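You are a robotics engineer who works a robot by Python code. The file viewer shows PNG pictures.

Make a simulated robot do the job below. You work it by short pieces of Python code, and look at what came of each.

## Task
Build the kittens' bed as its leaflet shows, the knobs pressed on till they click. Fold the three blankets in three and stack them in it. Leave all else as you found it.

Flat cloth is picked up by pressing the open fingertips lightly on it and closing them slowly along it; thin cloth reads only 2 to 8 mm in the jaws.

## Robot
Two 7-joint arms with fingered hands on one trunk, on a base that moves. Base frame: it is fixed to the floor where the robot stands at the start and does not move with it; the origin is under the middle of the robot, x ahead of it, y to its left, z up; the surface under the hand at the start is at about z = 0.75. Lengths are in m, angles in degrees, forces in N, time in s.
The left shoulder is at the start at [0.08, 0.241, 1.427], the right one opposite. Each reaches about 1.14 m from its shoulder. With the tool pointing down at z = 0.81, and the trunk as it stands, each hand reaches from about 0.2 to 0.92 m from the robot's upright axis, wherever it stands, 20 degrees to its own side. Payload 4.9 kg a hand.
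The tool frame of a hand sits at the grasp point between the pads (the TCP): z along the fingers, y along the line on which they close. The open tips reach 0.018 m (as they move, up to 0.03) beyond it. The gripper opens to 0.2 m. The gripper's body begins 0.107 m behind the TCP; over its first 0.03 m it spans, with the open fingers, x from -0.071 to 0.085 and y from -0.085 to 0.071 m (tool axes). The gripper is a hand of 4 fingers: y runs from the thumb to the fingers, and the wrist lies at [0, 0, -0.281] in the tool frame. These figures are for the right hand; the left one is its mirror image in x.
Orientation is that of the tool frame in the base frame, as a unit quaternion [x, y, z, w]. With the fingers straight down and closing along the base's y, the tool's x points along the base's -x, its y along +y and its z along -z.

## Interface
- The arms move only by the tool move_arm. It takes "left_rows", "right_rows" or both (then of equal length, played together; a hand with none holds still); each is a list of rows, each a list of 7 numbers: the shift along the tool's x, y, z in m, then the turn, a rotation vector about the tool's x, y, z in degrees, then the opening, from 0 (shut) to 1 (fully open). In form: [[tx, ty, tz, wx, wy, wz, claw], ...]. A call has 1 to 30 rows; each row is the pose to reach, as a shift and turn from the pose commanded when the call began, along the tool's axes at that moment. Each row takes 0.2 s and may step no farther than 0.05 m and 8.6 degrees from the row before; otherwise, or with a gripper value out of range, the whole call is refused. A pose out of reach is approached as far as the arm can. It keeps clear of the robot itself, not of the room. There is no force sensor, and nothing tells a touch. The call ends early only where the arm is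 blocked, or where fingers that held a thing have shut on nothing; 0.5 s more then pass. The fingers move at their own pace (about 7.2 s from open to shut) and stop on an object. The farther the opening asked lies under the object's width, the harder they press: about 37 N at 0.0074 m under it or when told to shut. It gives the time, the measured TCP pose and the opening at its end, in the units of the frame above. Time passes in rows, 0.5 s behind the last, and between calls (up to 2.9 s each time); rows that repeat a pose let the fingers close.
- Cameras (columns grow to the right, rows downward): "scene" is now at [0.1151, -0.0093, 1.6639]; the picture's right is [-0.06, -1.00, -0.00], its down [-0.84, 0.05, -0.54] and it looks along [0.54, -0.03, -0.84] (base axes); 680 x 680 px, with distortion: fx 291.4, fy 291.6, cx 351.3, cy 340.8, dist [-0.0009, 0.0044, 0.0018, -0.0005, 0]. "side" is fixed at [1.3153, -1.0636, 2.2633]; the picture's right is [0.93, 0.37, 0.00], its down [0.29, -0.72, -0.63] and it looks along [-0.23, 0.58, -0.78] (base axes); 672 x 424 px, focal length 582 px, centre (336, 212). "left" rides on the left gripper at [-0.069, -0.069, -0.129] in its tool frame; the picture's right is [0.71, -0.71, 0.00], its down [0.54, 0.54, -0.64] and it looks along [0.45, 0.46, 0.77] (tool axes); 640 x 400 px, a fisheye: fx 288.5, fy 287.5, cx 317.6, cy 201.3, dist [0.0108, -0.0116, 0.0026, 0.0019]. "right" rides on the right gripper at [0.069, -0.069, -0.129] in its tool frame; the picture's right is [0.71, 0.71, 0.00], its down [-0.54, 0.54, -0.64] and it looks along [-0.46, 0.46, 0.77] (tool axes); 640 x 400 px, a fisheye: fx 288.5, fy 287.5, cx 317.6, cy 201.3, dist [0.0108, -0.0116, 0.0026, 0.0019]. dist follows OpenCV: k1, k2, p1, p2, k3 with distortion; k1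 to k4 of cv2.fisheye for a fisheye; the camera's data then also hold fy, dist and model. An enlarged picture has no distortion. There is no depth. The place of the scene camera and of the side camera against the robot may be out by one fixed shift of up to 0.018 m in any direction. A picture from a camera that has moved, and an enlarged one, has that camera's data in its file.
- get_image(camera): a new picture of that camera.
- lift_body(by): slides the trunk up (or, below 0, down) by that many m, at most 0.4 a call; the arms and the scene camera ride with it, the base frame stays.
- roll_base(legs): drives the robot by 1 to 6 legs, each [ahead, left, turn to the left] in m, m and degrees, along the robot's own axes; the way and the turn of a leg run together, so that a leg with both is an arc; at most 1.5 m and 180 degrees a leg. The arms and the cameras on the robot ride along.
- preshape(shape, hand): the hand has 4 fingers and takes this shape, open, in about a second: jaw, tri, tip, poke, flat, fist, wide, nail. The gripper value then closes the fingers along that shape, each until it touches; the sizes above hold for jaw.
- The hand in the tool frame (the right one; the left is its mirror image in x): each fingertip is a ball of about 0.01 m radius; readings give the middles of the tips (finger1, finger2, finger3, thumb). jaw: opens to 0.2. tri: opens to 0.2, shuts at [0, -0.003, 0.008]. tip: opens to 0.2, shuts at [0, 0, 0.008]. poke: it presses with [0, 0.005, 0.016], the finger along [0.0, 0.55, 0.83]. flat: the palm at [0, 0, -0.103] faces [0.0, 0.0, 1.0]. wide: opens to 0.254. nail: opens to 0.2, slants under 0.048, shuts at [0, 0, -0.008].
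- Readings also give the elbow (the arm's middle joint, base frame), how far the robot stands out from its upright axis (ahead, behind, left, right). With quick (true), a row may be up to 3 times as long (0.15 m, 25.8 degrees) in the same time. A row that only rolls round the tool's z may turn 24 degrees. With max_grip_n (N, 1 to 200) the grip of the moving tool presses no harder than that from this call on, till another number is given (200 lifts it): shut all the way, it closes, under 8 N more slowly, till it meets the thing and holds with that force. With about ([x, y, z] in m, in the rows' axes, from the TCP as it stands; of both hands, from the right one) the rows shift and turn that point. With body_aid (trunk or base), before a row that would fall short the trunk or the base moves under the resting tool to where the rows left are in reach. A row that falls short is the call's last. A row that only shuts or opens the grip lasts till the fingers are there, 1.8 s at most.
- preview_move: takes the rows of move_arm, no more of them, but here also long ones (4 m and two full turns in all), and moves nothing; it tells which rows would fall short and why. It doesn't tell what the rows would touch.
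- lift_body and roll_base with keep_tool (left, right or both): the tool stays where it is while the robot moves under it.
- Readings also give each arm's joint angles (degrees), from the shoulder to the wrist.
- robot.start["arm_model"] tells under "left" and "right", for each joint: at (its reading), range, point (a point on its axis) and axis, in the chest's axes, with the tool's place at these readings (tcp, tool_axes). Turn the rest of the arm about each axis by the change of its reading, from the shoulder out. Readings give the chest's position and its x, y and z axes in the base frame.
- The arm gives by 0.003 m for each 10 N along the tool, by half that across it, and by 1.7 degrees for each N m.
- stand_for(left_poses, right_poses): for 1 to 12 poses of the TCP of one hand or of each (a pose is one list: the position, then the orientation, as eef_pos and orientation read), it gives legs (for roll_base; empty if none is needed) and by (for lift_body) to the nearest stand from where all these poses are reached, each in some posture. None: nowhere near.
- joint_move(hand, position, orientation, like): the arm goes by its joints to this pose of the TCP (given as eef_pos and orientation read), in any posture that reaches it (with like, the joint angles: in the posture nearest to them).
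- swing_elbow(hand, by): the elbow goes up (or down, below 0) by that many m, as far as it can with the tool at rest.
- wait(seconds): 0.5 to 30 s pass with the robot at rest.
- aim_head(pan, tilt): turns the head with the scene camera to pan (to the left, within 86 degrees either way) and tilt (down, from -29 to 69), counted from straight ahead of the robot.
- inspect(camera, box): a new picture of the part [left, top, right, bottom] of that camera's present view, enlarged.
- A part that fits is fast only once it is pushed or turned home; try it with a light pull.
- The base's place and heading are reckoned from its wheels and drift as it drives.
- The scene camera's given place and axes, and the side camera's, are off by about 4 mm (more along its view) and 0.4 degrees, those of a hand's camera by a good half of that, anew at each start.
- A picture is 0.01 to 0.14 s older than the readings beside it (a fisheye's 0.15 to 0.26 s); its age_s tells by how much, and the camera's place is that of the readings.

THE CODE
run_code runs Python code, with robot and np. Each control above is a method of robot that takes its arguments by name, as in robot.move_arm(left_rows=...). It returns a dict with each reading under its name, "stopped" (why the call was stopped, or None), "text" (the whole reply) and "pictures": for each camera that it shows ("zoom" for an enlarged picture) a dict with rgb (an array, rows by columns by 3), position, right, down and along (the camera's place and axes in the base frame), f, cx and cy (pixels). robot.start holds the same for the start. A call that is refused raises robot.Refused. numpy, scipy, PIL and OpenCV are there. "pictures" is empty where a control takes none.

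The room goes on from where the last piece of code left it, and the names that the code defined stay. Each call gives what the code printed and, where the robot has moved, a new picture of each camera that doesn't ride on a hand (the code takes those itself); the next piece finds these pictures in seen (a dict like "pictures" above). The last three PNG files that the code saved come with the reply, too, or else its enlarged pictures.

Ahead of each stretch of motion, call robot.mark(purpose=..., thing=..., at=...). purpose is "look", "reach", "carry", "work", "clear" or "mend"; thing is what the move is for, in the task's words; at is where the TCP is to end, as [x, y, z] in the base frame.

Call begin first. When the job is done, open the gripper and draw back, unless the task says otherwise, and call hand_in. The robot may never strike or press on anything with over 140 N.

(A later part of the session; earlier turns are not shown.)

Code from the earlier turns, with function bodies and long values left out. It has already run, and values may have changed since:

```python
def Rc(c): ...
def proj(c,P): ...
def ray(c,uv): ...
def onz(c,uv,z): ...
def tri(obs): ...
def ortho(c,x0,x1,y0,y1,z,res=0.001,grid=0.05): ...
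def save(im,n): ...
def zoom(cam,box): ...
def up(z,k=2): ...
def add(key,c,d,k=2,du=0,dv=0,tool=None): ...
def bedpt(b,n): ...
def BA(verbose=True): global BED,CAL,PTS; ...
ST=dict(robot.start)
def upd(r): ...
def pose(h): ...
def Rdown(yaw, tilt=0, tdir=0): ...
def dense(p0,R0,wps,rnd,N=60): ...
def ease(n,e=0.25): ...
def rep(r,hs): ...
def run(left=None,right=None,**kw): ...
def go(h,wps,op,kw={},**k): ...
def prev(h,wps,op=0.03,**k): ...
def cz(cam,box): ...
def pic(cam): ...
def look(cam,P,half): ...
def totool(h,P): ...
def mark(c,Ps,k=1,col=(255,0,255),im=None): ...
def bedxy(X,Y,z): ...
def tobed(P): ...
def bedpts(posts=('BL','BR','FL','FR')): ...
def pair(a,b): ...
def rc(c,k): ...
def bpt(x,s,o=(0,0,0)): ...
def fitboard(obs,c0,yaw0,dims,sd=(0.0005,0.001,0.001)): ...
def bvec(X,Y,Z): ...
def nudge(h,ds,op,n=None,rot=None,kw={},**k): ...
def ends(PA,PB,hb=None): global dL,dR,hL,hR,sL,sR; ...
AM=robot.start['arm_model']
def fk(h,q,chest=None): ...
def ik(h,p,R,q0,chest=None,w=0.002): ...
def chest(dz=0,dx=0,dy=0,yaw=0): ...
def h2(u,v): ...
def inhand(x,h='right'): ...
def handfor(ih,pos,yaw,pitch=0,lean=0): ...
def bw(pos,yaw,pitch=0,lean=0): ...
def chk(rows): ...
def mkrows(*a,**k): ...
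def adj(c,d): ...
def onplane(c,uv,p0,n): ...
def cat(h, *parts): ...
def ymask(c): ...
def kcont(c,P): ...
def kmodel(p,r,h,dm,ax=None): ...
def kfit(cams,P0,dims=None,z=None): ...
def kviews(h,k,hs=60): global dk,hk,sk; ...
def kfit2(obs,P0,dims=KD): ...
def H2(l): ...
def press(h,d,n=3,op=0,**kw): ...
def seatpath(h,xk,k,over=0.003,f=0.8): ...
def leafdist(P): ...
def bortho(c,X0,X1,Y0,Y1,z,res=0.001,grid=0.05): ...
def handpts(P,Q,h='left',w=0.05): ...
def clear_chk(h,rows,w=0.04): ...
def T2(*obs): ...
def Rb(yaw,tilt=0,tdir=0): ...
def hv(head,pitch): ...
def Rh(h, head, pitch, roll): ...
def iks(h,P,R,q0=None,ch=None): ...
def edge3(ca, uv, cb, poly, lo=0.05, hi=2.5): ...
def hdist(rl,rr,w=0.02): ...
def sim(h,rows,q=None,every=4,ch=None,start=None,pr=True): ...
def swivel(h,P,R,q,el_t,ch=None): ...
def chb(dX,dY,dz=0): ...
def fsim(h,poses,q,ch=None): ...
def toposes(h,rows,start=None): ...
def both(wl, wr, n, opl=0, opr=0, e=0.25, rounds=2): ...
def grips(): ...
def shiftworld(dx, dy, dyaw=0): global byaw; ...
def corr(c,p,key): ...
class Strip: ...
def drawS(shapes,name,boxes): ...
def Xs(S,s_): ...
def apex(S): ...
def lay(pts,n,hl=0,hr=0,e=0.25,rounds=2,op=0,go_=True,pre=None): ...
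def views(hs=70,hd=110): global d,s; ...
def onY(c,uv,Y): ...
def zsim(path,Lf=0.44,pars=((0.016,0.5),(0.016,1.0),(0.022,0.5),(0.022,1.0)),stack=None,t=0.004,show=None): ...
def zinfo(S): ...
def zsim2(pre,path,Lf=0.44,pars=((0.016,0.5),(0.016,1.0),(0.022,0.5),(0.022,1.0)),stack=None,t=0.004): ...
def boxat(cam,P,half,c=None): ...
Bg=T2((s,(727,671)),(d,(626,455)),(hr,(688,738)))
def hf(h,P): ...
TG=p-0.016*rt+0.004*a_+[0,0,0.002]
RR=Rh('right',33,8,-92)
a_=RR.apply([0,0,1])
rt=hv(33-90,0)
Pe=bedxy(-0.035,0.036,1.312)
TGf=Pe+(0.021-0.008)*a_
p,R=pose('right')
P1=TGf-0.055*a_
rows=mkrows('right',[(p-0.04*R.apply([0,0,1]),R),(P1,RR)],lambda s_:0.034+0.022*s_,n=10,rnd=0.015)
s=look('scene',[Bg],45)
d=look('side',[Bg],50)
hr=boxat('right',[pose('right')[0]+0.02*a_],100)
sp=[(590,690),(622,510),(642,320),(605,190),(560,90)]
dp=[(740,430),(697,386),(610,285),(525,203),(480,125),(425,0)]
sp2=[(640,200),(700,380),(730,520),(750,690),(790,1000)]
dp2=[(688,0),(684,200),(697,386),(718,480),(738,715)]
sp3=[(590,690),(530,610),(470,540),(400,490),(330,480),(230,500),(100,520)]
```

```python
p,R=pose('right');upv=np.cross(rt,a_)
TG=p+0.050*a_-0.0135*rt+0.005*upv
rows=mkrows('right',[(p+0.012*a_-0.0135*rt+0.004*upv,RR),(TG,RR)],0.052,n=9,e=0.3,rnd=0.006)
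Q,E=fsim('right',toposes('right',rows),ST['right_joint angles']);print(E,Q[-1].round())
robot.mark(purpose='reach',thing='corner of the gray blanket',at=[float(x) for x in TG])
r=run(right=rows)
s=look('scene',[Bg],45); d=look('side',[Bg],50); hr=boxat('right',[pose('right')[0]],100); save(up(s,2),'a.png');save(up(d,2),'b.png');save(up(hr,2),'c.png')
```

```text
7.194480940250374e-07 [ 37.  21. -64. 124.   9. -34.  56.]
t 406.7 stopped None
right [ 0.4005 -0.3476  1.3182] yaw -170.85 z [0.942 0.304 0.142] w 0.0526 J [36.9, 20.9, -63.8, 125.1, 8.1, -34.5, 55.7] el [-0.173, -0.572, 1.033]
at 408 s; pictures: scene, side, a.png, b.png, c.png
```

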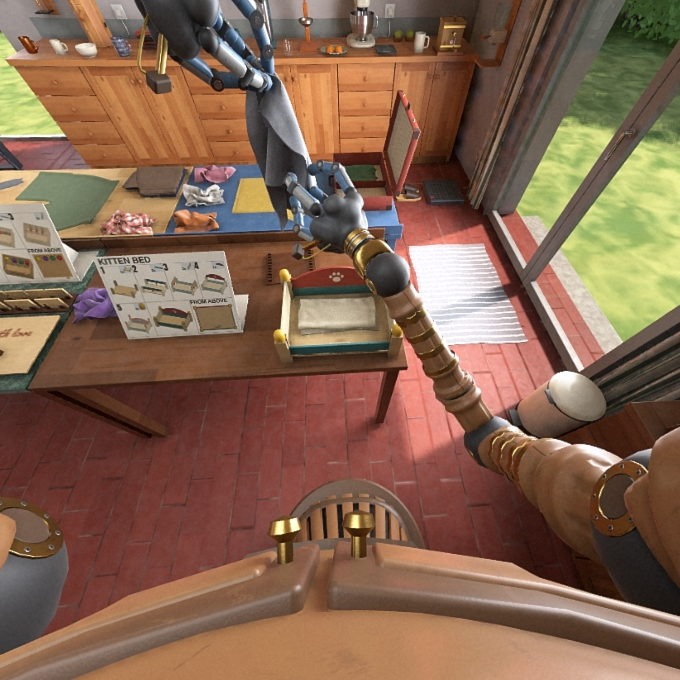

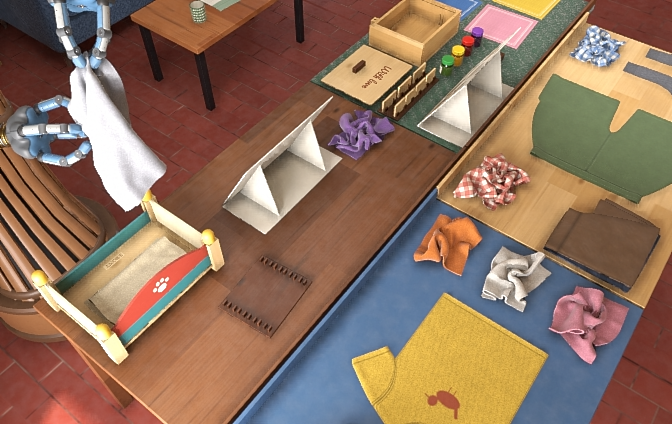

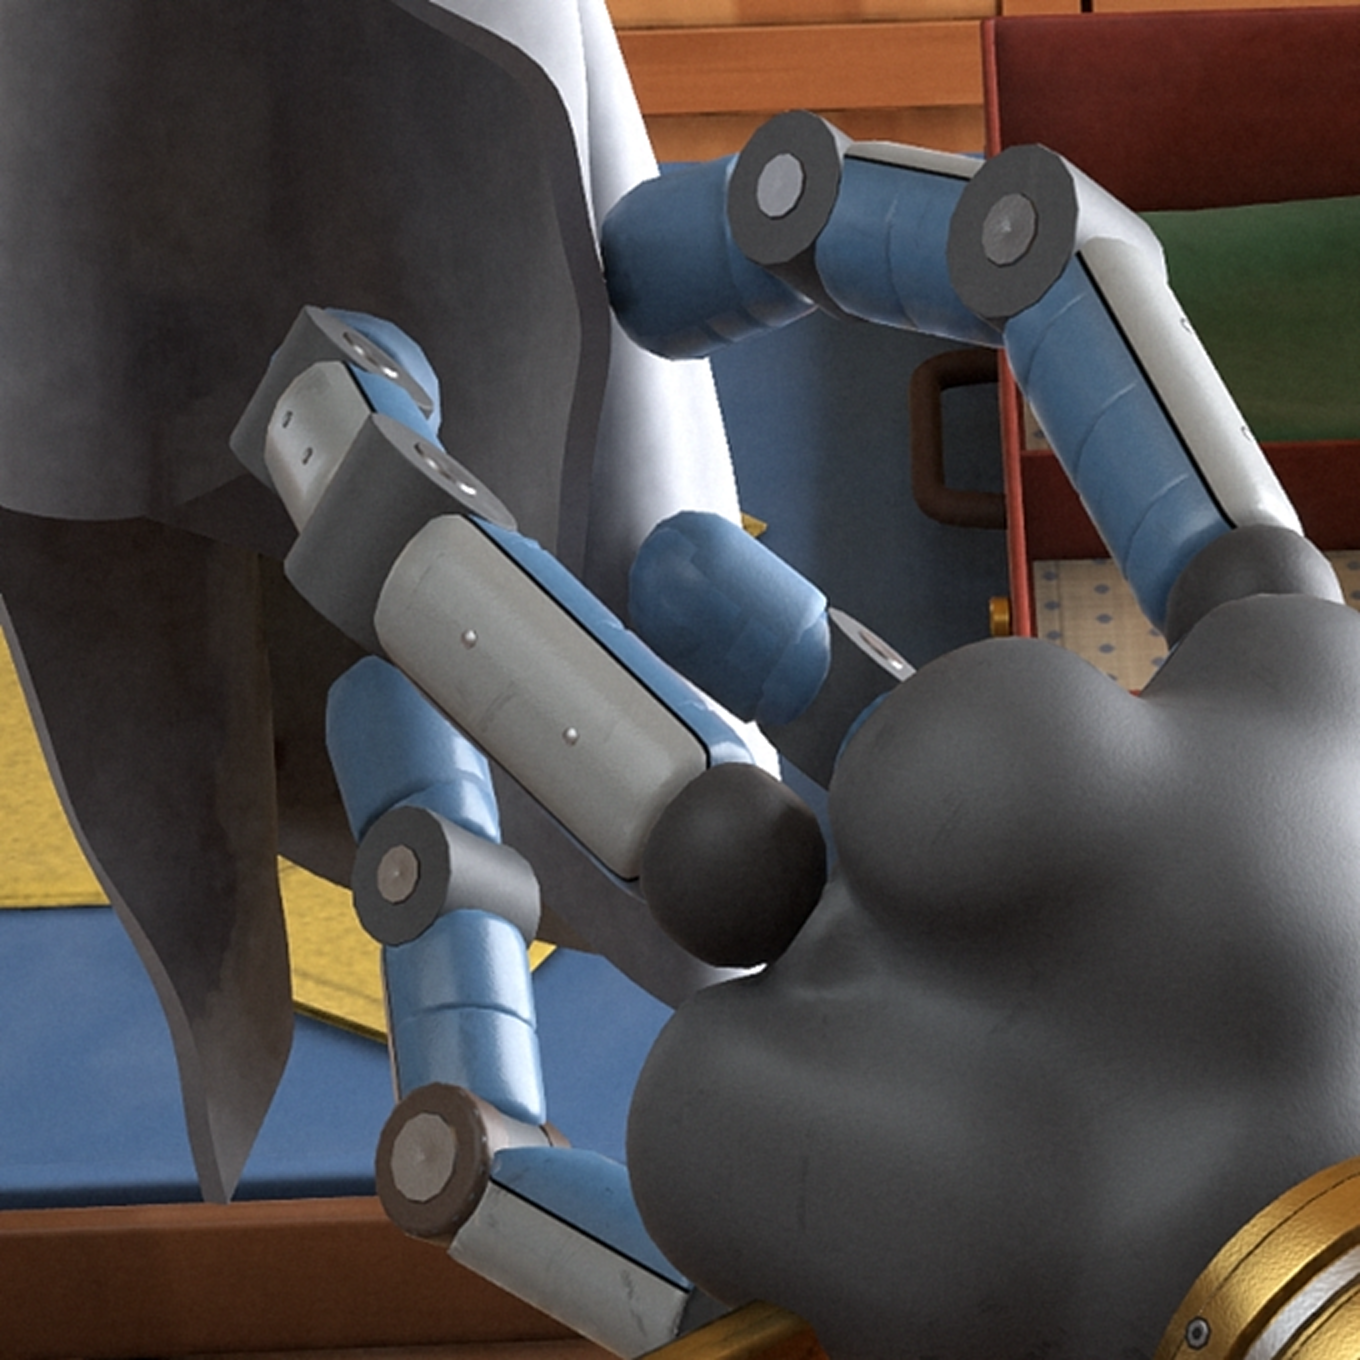

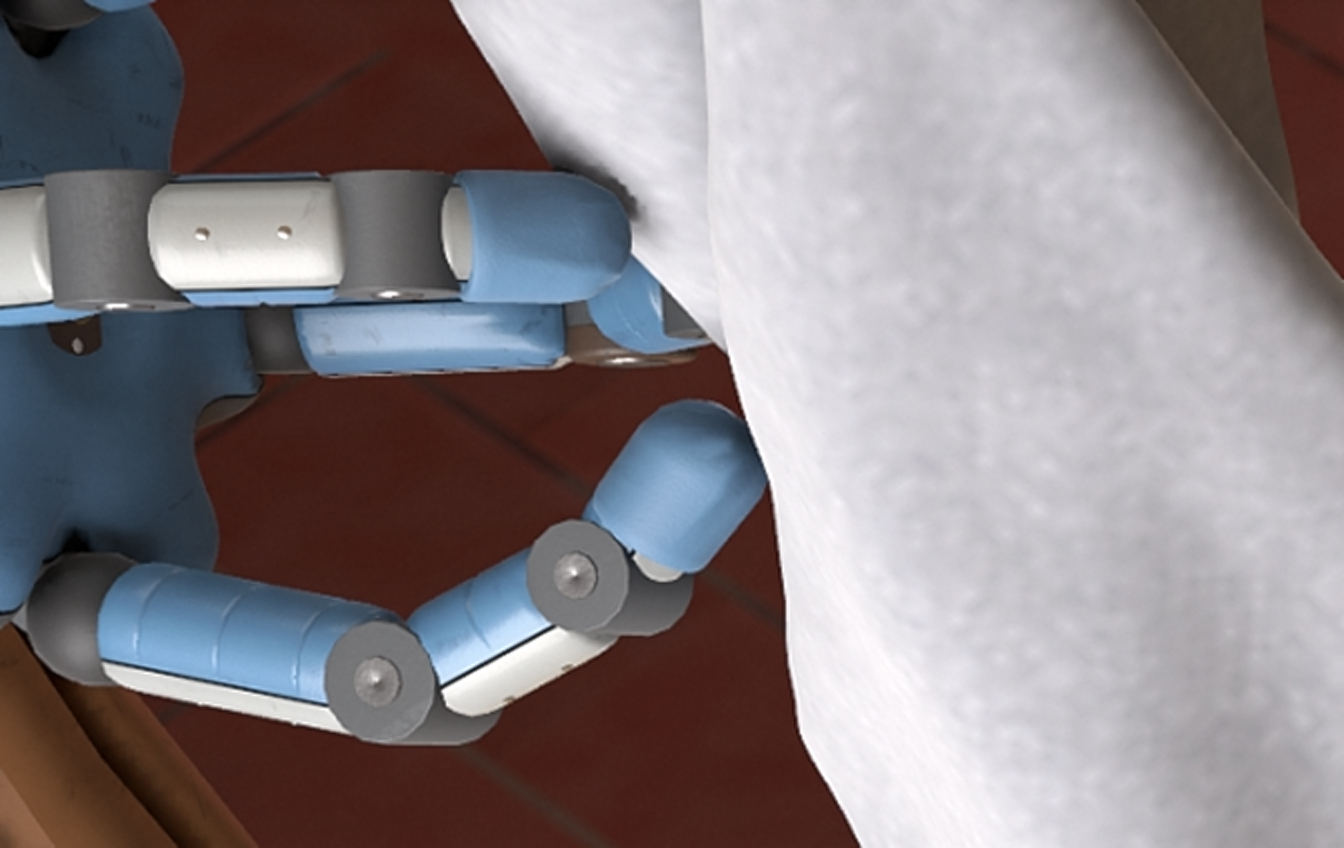

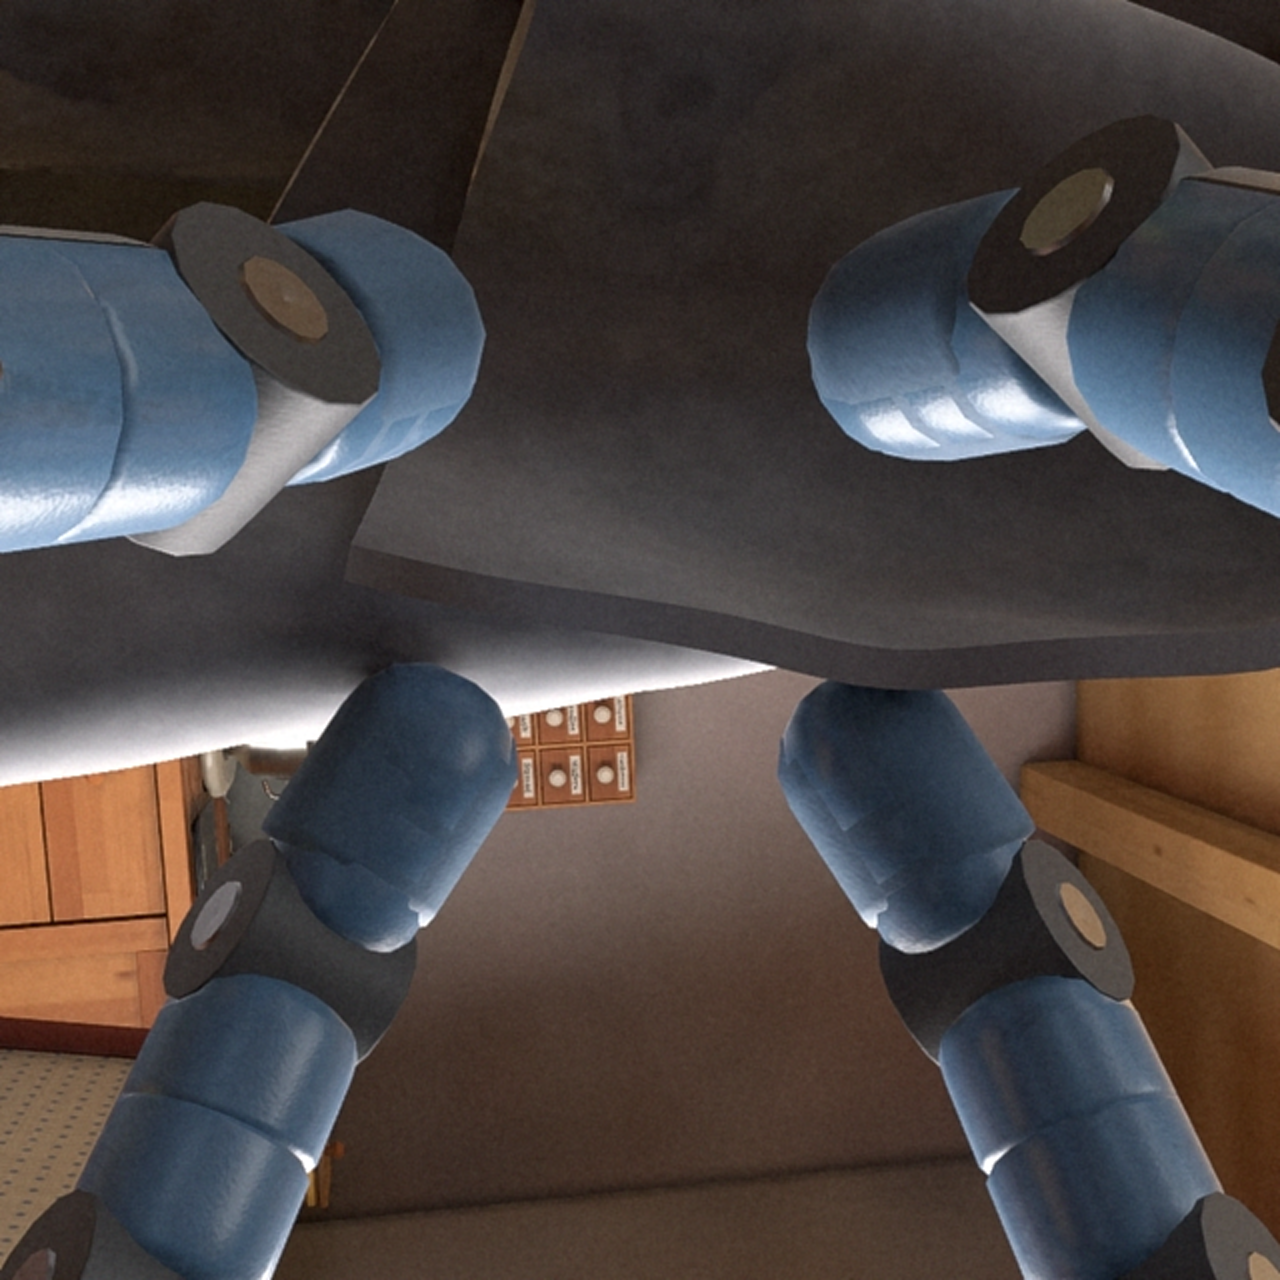

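```python
sp=[(560,640),(572,540),(592,340),(568,190),(545,90)];dp=[(760,390),(722,348),(635,257),(550,168),(505,85),(452,0)]
for uv in [(352,563),(500,597),(650,622),(780,648),(900,668)]:
    A_=edge3(hr,uv,s,sp,0.12,0.19);B_=edge3(hr,uv,d,dp,0.1,0.4);print(uv,hf('right',A_),hf('right',B_))
```

```text
[-0.021  0.061  1.291] 10.7
[-0.062  0.062  1.292] 0.2
(352, 563) [[ 0.0142  0.0006 -0.0295]] [[-0.0189 -0.0228 -0.0235]]
[-0.009  0.056  1.307] 6.3
[-0.061  0.059  1.304] 0.2
(500, 597) [[ 0.0234  0.011  -0.015 ]] [[-0.0185 -0.0196 -0.0118]]
[-0.011  0.052  1.323] 7.3
[-0.066  0.056  1.315] 0.7
(650, 622) [[0.0223 0.013  0.0019]] [[-0.0221 -0.0203  0.0004]]
[-0.018  0.049  1.336] 0.7
[-0.061  0.053  1.327] 0.6
(780, 648) [[0.0164 0.0117 0.016 ]] [[-0.0182 -0.015   0.0114]]
[-0.034  0.048  1.345] 0.4
[-0.054  0.05   1.339] 0.6
(900, 668) [[0.0042 0.0043 0.0268]] [[-0.0124 -0.0087  0.023 ]]
at 408 s; pictures: none, as the robot has not moved
```

```python
for uv in [(572,540),(582,440),(592,340),(568,190)]:
    A_=edge3(s,uv,d,dp,0.5,1.2);print(uv,hf('right',A_),(proj(hr,A_)*2).round())
p,R=pose('right');FTw=p+R.apply(np.array(ST['right_fingertips']))
for c_ in (s,d,hr): print((proj(c_,FTw)*2).round().tolist())
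```

```text
[-0.058  0.052  1.327] 0.4
(572, 540) [[-0.016  -0.0121  0.0112]] [[772. 659.]]
[-0.051  0.049  1.337] 0.6
(582, 440) [[-0.0109 -0.0066  0.021 ]] [[872. 675.]]
[-0.046  0.047  1.348] 0.4
(592, 340) [[-0.0064 -0.0015  0.0311]] [[967. 691.]]
[-0.052  0.047  1.371] 0.9
(568, 190) [[-0.0081 -0.0049  0.0541]] [[1224.  681.]]
[[389.0, 385.0], [687.0, 266.0], [712.0, 577.0], [426.0, 703.0]]
[[671.0, 52.0], [565.0, 236.0], [696.0, 457.0], [798.0, 268.0]]
[[901.0, 387.0], [859.0, 780.0], [409.0, 786.0], [357.0, 379.0]]
at 408 s; pictures: none, as the robot has not moved
```

```python
robot.mark(purpose='reach',thing='corner of the gray blanket',at=[float(x) for x in pose('right')[0]])
r=run(right=[[0,0,0,0,0,0,0.0]]*2,max_grip_n=20)
s=look('scene',[Bg],45); d=look('side',[Bg],50); hr=boxat('right',[pose('right')[0]],100); save(up(s,2),'a.png');save(up(d,2),'b.png');save(up(hr,2),'c.png')
```

```text
t 410.7 stopped None
right [ 0.401  -0.3473  1.3187] yaw -170.85 z [0.942 0.304 0.142] w 0.0 J [36.7, 21.0, -63.7, 125.1, 8.0, -34.5, 55.9] el [-0.172, -0.572, 1.034]
at 412 s; pictures: scene, side, a.png, b.png, c.png
```

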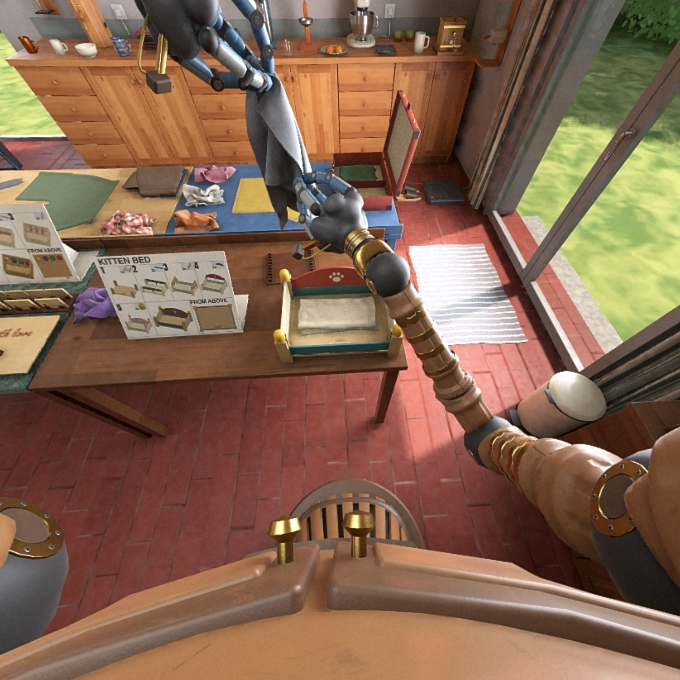

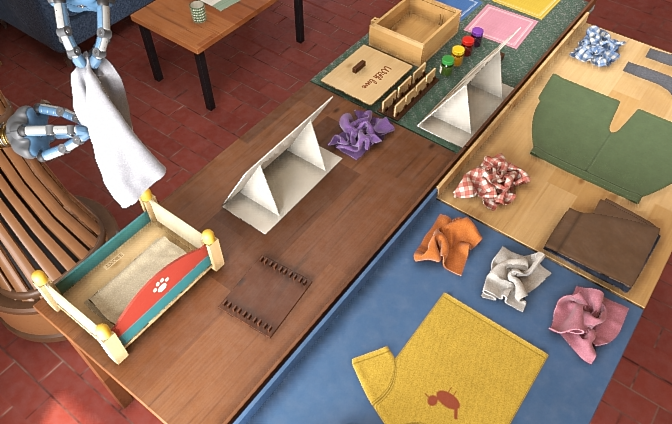

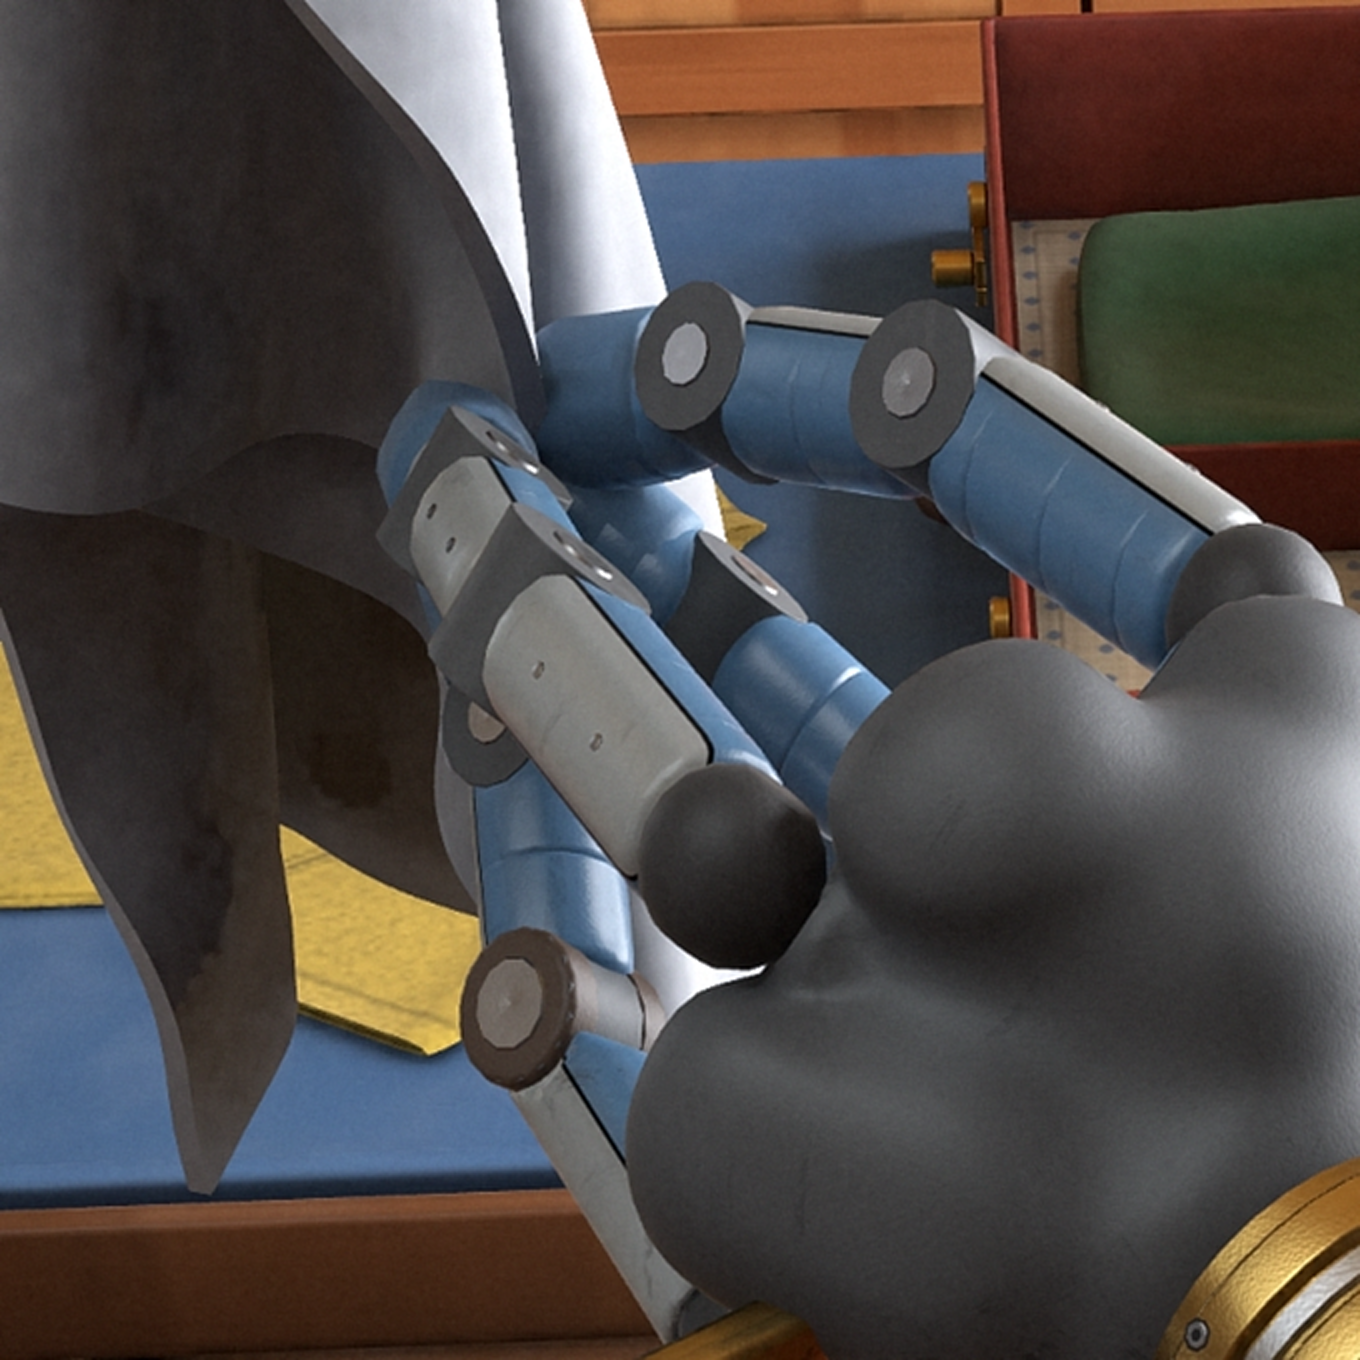

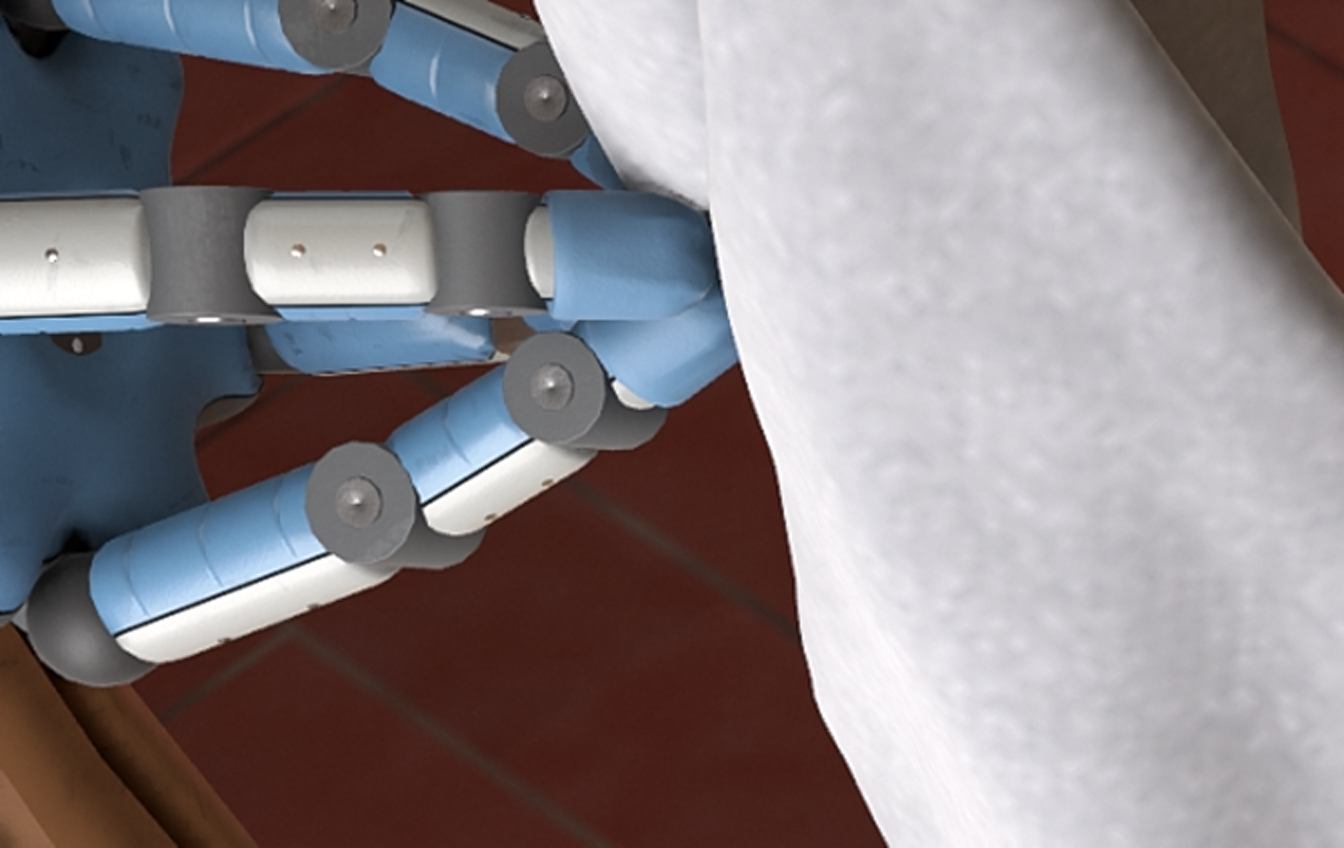

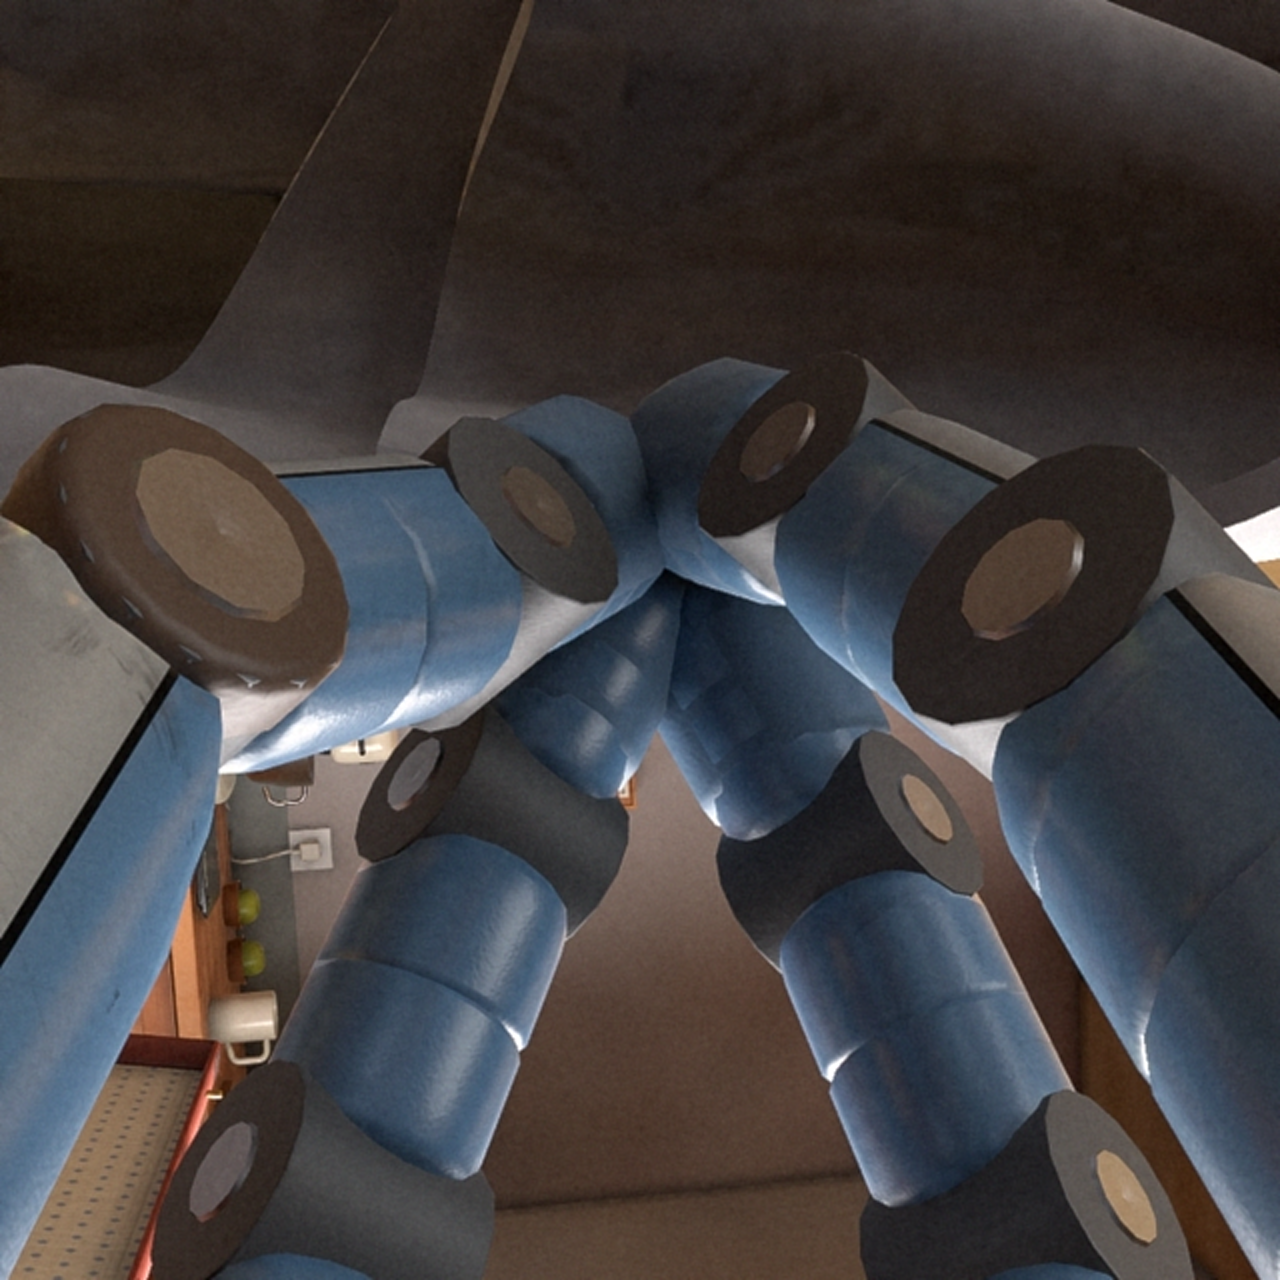

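```python
print(AM['right']['range'])
for pit in(-55,-65):
    wl=[(bedxy(0.0,0.105,1.47),Rh('left',-52,-42,155)),(bedxy(-0.005,0.095,1.41),Rh('left',-55,-35,145))]
    wr=[(bedxy(-0.03,-0.02,1.37),Rh('right',40,-25,-135)),(bedxy(-0.02,-0.07,1.46),Rh('right',30,pit,180))]
    rl,rr=both(wl,wr,20,0,0,e=0.25)
```

```text
[[-107.0, 107.0], [-66.0, 124.0], [-147.0, 147.0], [2.0, 147.0], [-164.0, 164.0], [-115.0, 115.0], [-172.0, 172.0]]
step 0.009 1.5
step 0.015 6.9
hands gap 0.083 tcp dist 0.149 0.191 0.173
left err 0.0 [ 49.  92. -65. 103.  95. -65. -15.] [ 52.  84. -68. 108.  90. -58.  -9.]
right err 0.0 [ 47.  72. -69. 124.  54. -62.  29.] [ 41. 100. -66. 105.  86. -81.  -9.]
step 0.008 1.5
step 0.014 7.3
hands gap 0.084 tcp dist 0.149 0.191 0.173
left err 0.0 [ 49.  92. -65. 103.  95. -65. -15.] [ 52.  84. -68. 108.  90. -58.  -9.]
right err 0.0 [ 47.  75. -68. 122.  58. -63.  27.] [ 36. 103. -68.  96.  92. -89. -12.]
at 412 s; pictures: none, as the robot has not moved
```

```python
robot.mark(purpose='carry',thing='gray blanket',at=[float(x) for x in wr[-1][0]])
r=run(left=rl,right=rr)
pc=bedxy(0,0.02,1.3)
s=look('scene',[pc],100); d=look('side',[pc],110); hr=boxat('right',[pose('right')[0]],110); save(up(s,2),'a.png');save(up(d,2),'b.png');save(up(hr,2),'c.png')
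```

```text
t 416.3 stopped None
left [ 0.4423 -0.3133  1.4103] yaw -177.46 z [ 0.275 -0.768 -0.579] w 0.005 J [52.6, 83.7, -68.0, 109.3, 90.5, -58.0, -9.5] el [0.195, 0.25, 1.415]
right [ 0.384  -0.4705  1.4587] yaw -27.49 z [ 0.404  0.111 -0.908] w 0.0 J [36.0, 101.6, -66.3, 96.8, 91.1, -90.7, -11.7] el [-0.009, -0.771, 1.555]
at 417 s; pictures: scene, side, a.png, b.png, c.png
```

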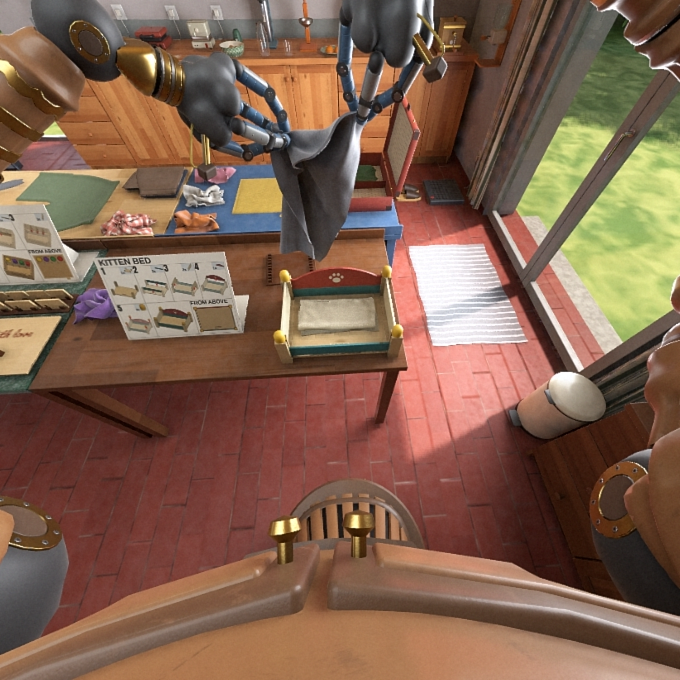

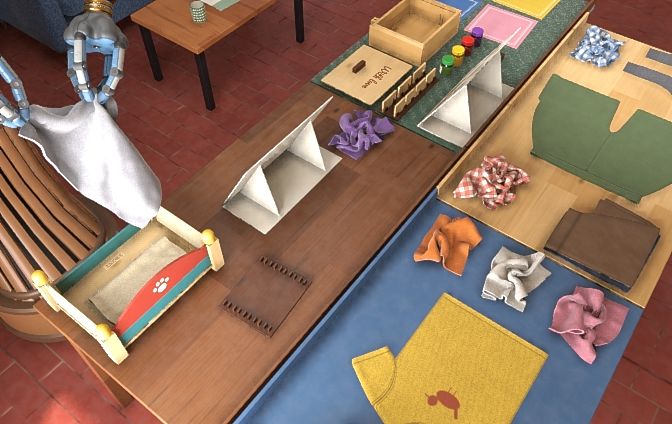

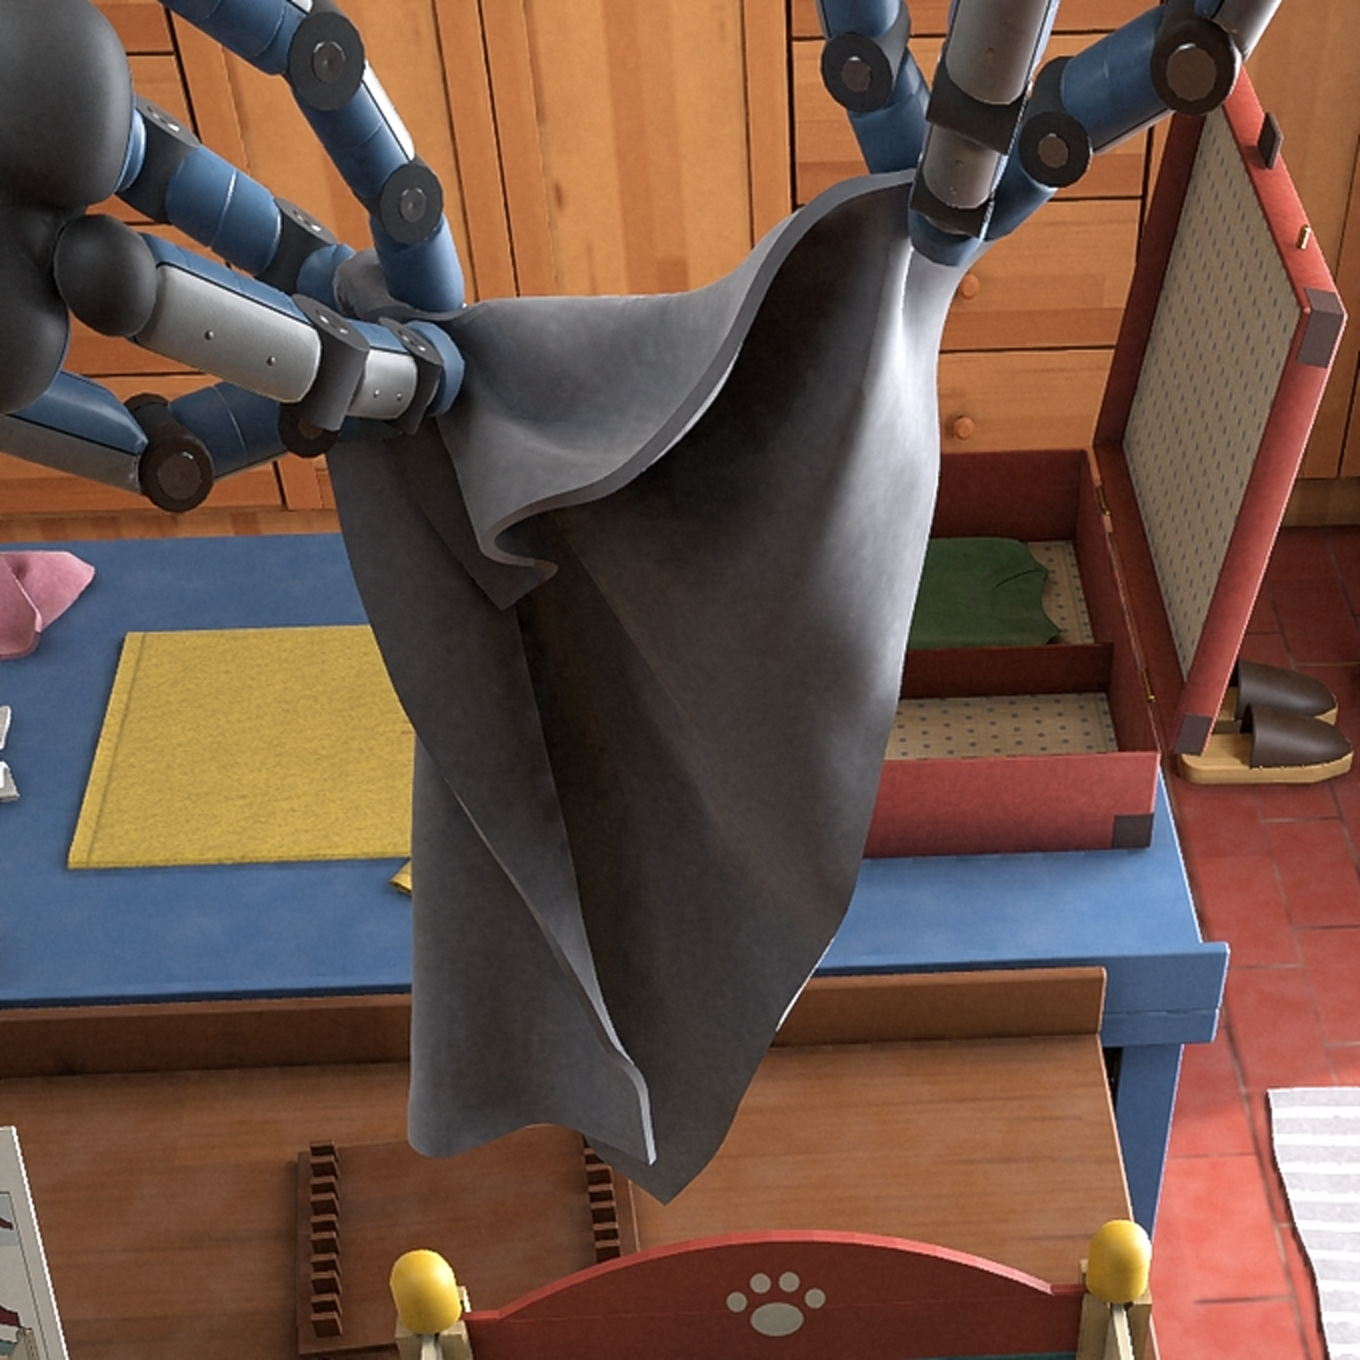

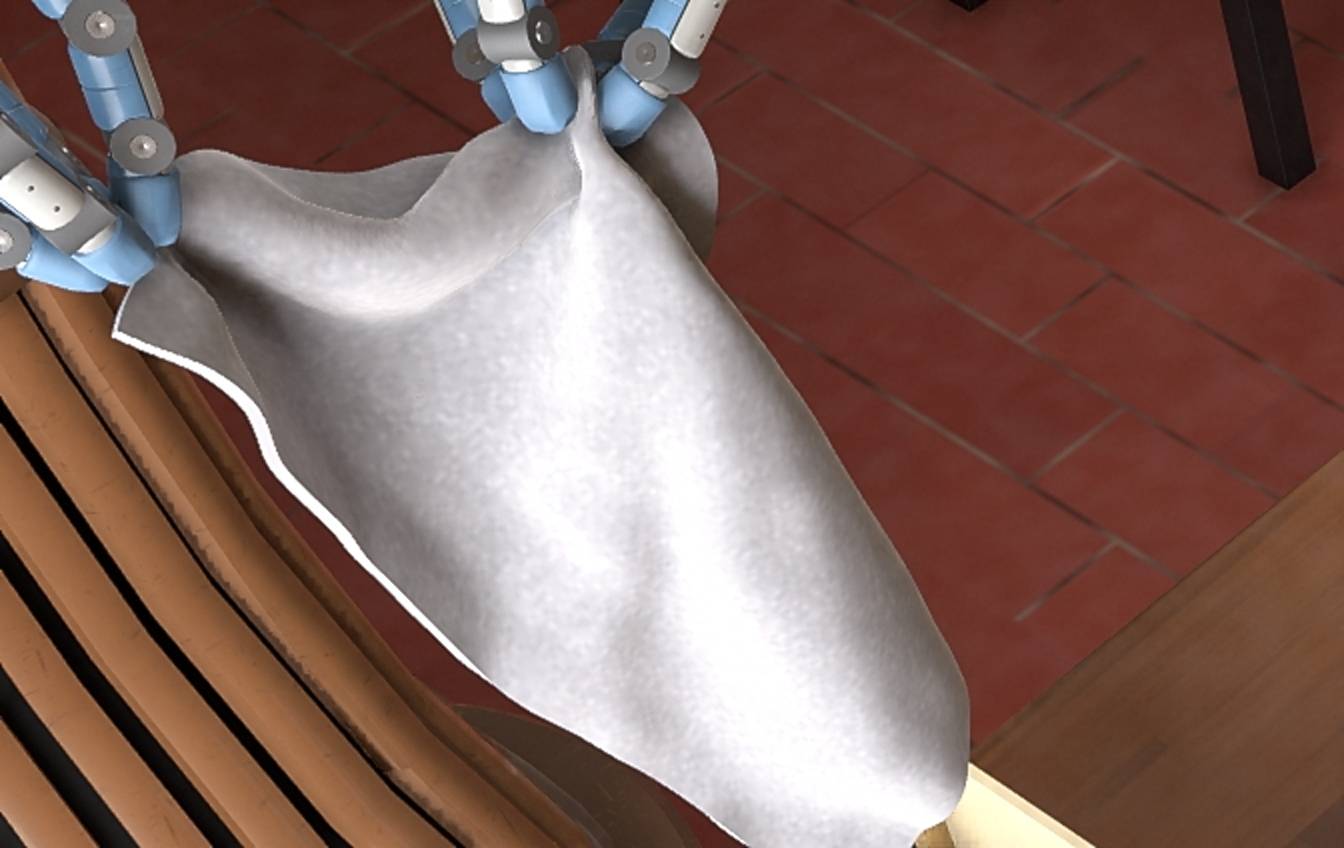

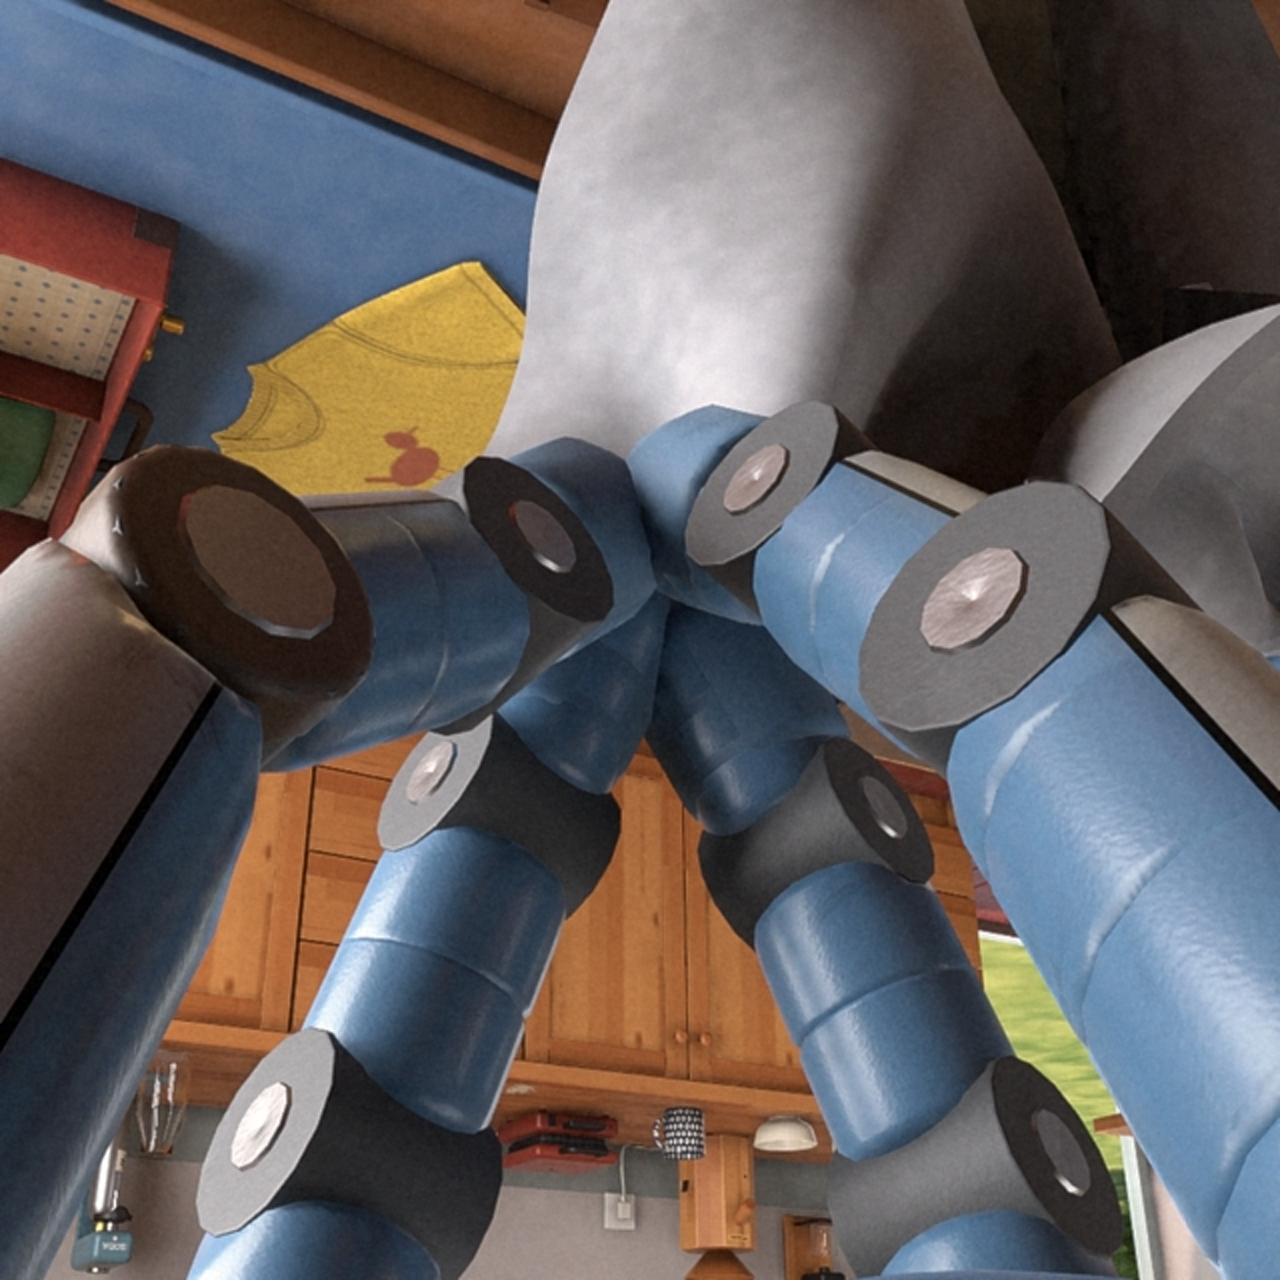

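```python
pr_=pose('right')[0]
s2=look('scene',[pr_],28); d2=look('side',[pr_],36); hl_=boxat('left',[pr_],60); save(up(s2,2),'a.png');save(up(d2,2),'b.png');save(up(hl_,2),'c.png')
```

```text
at 420 s; pictures: a.png, b.png, c.png
```

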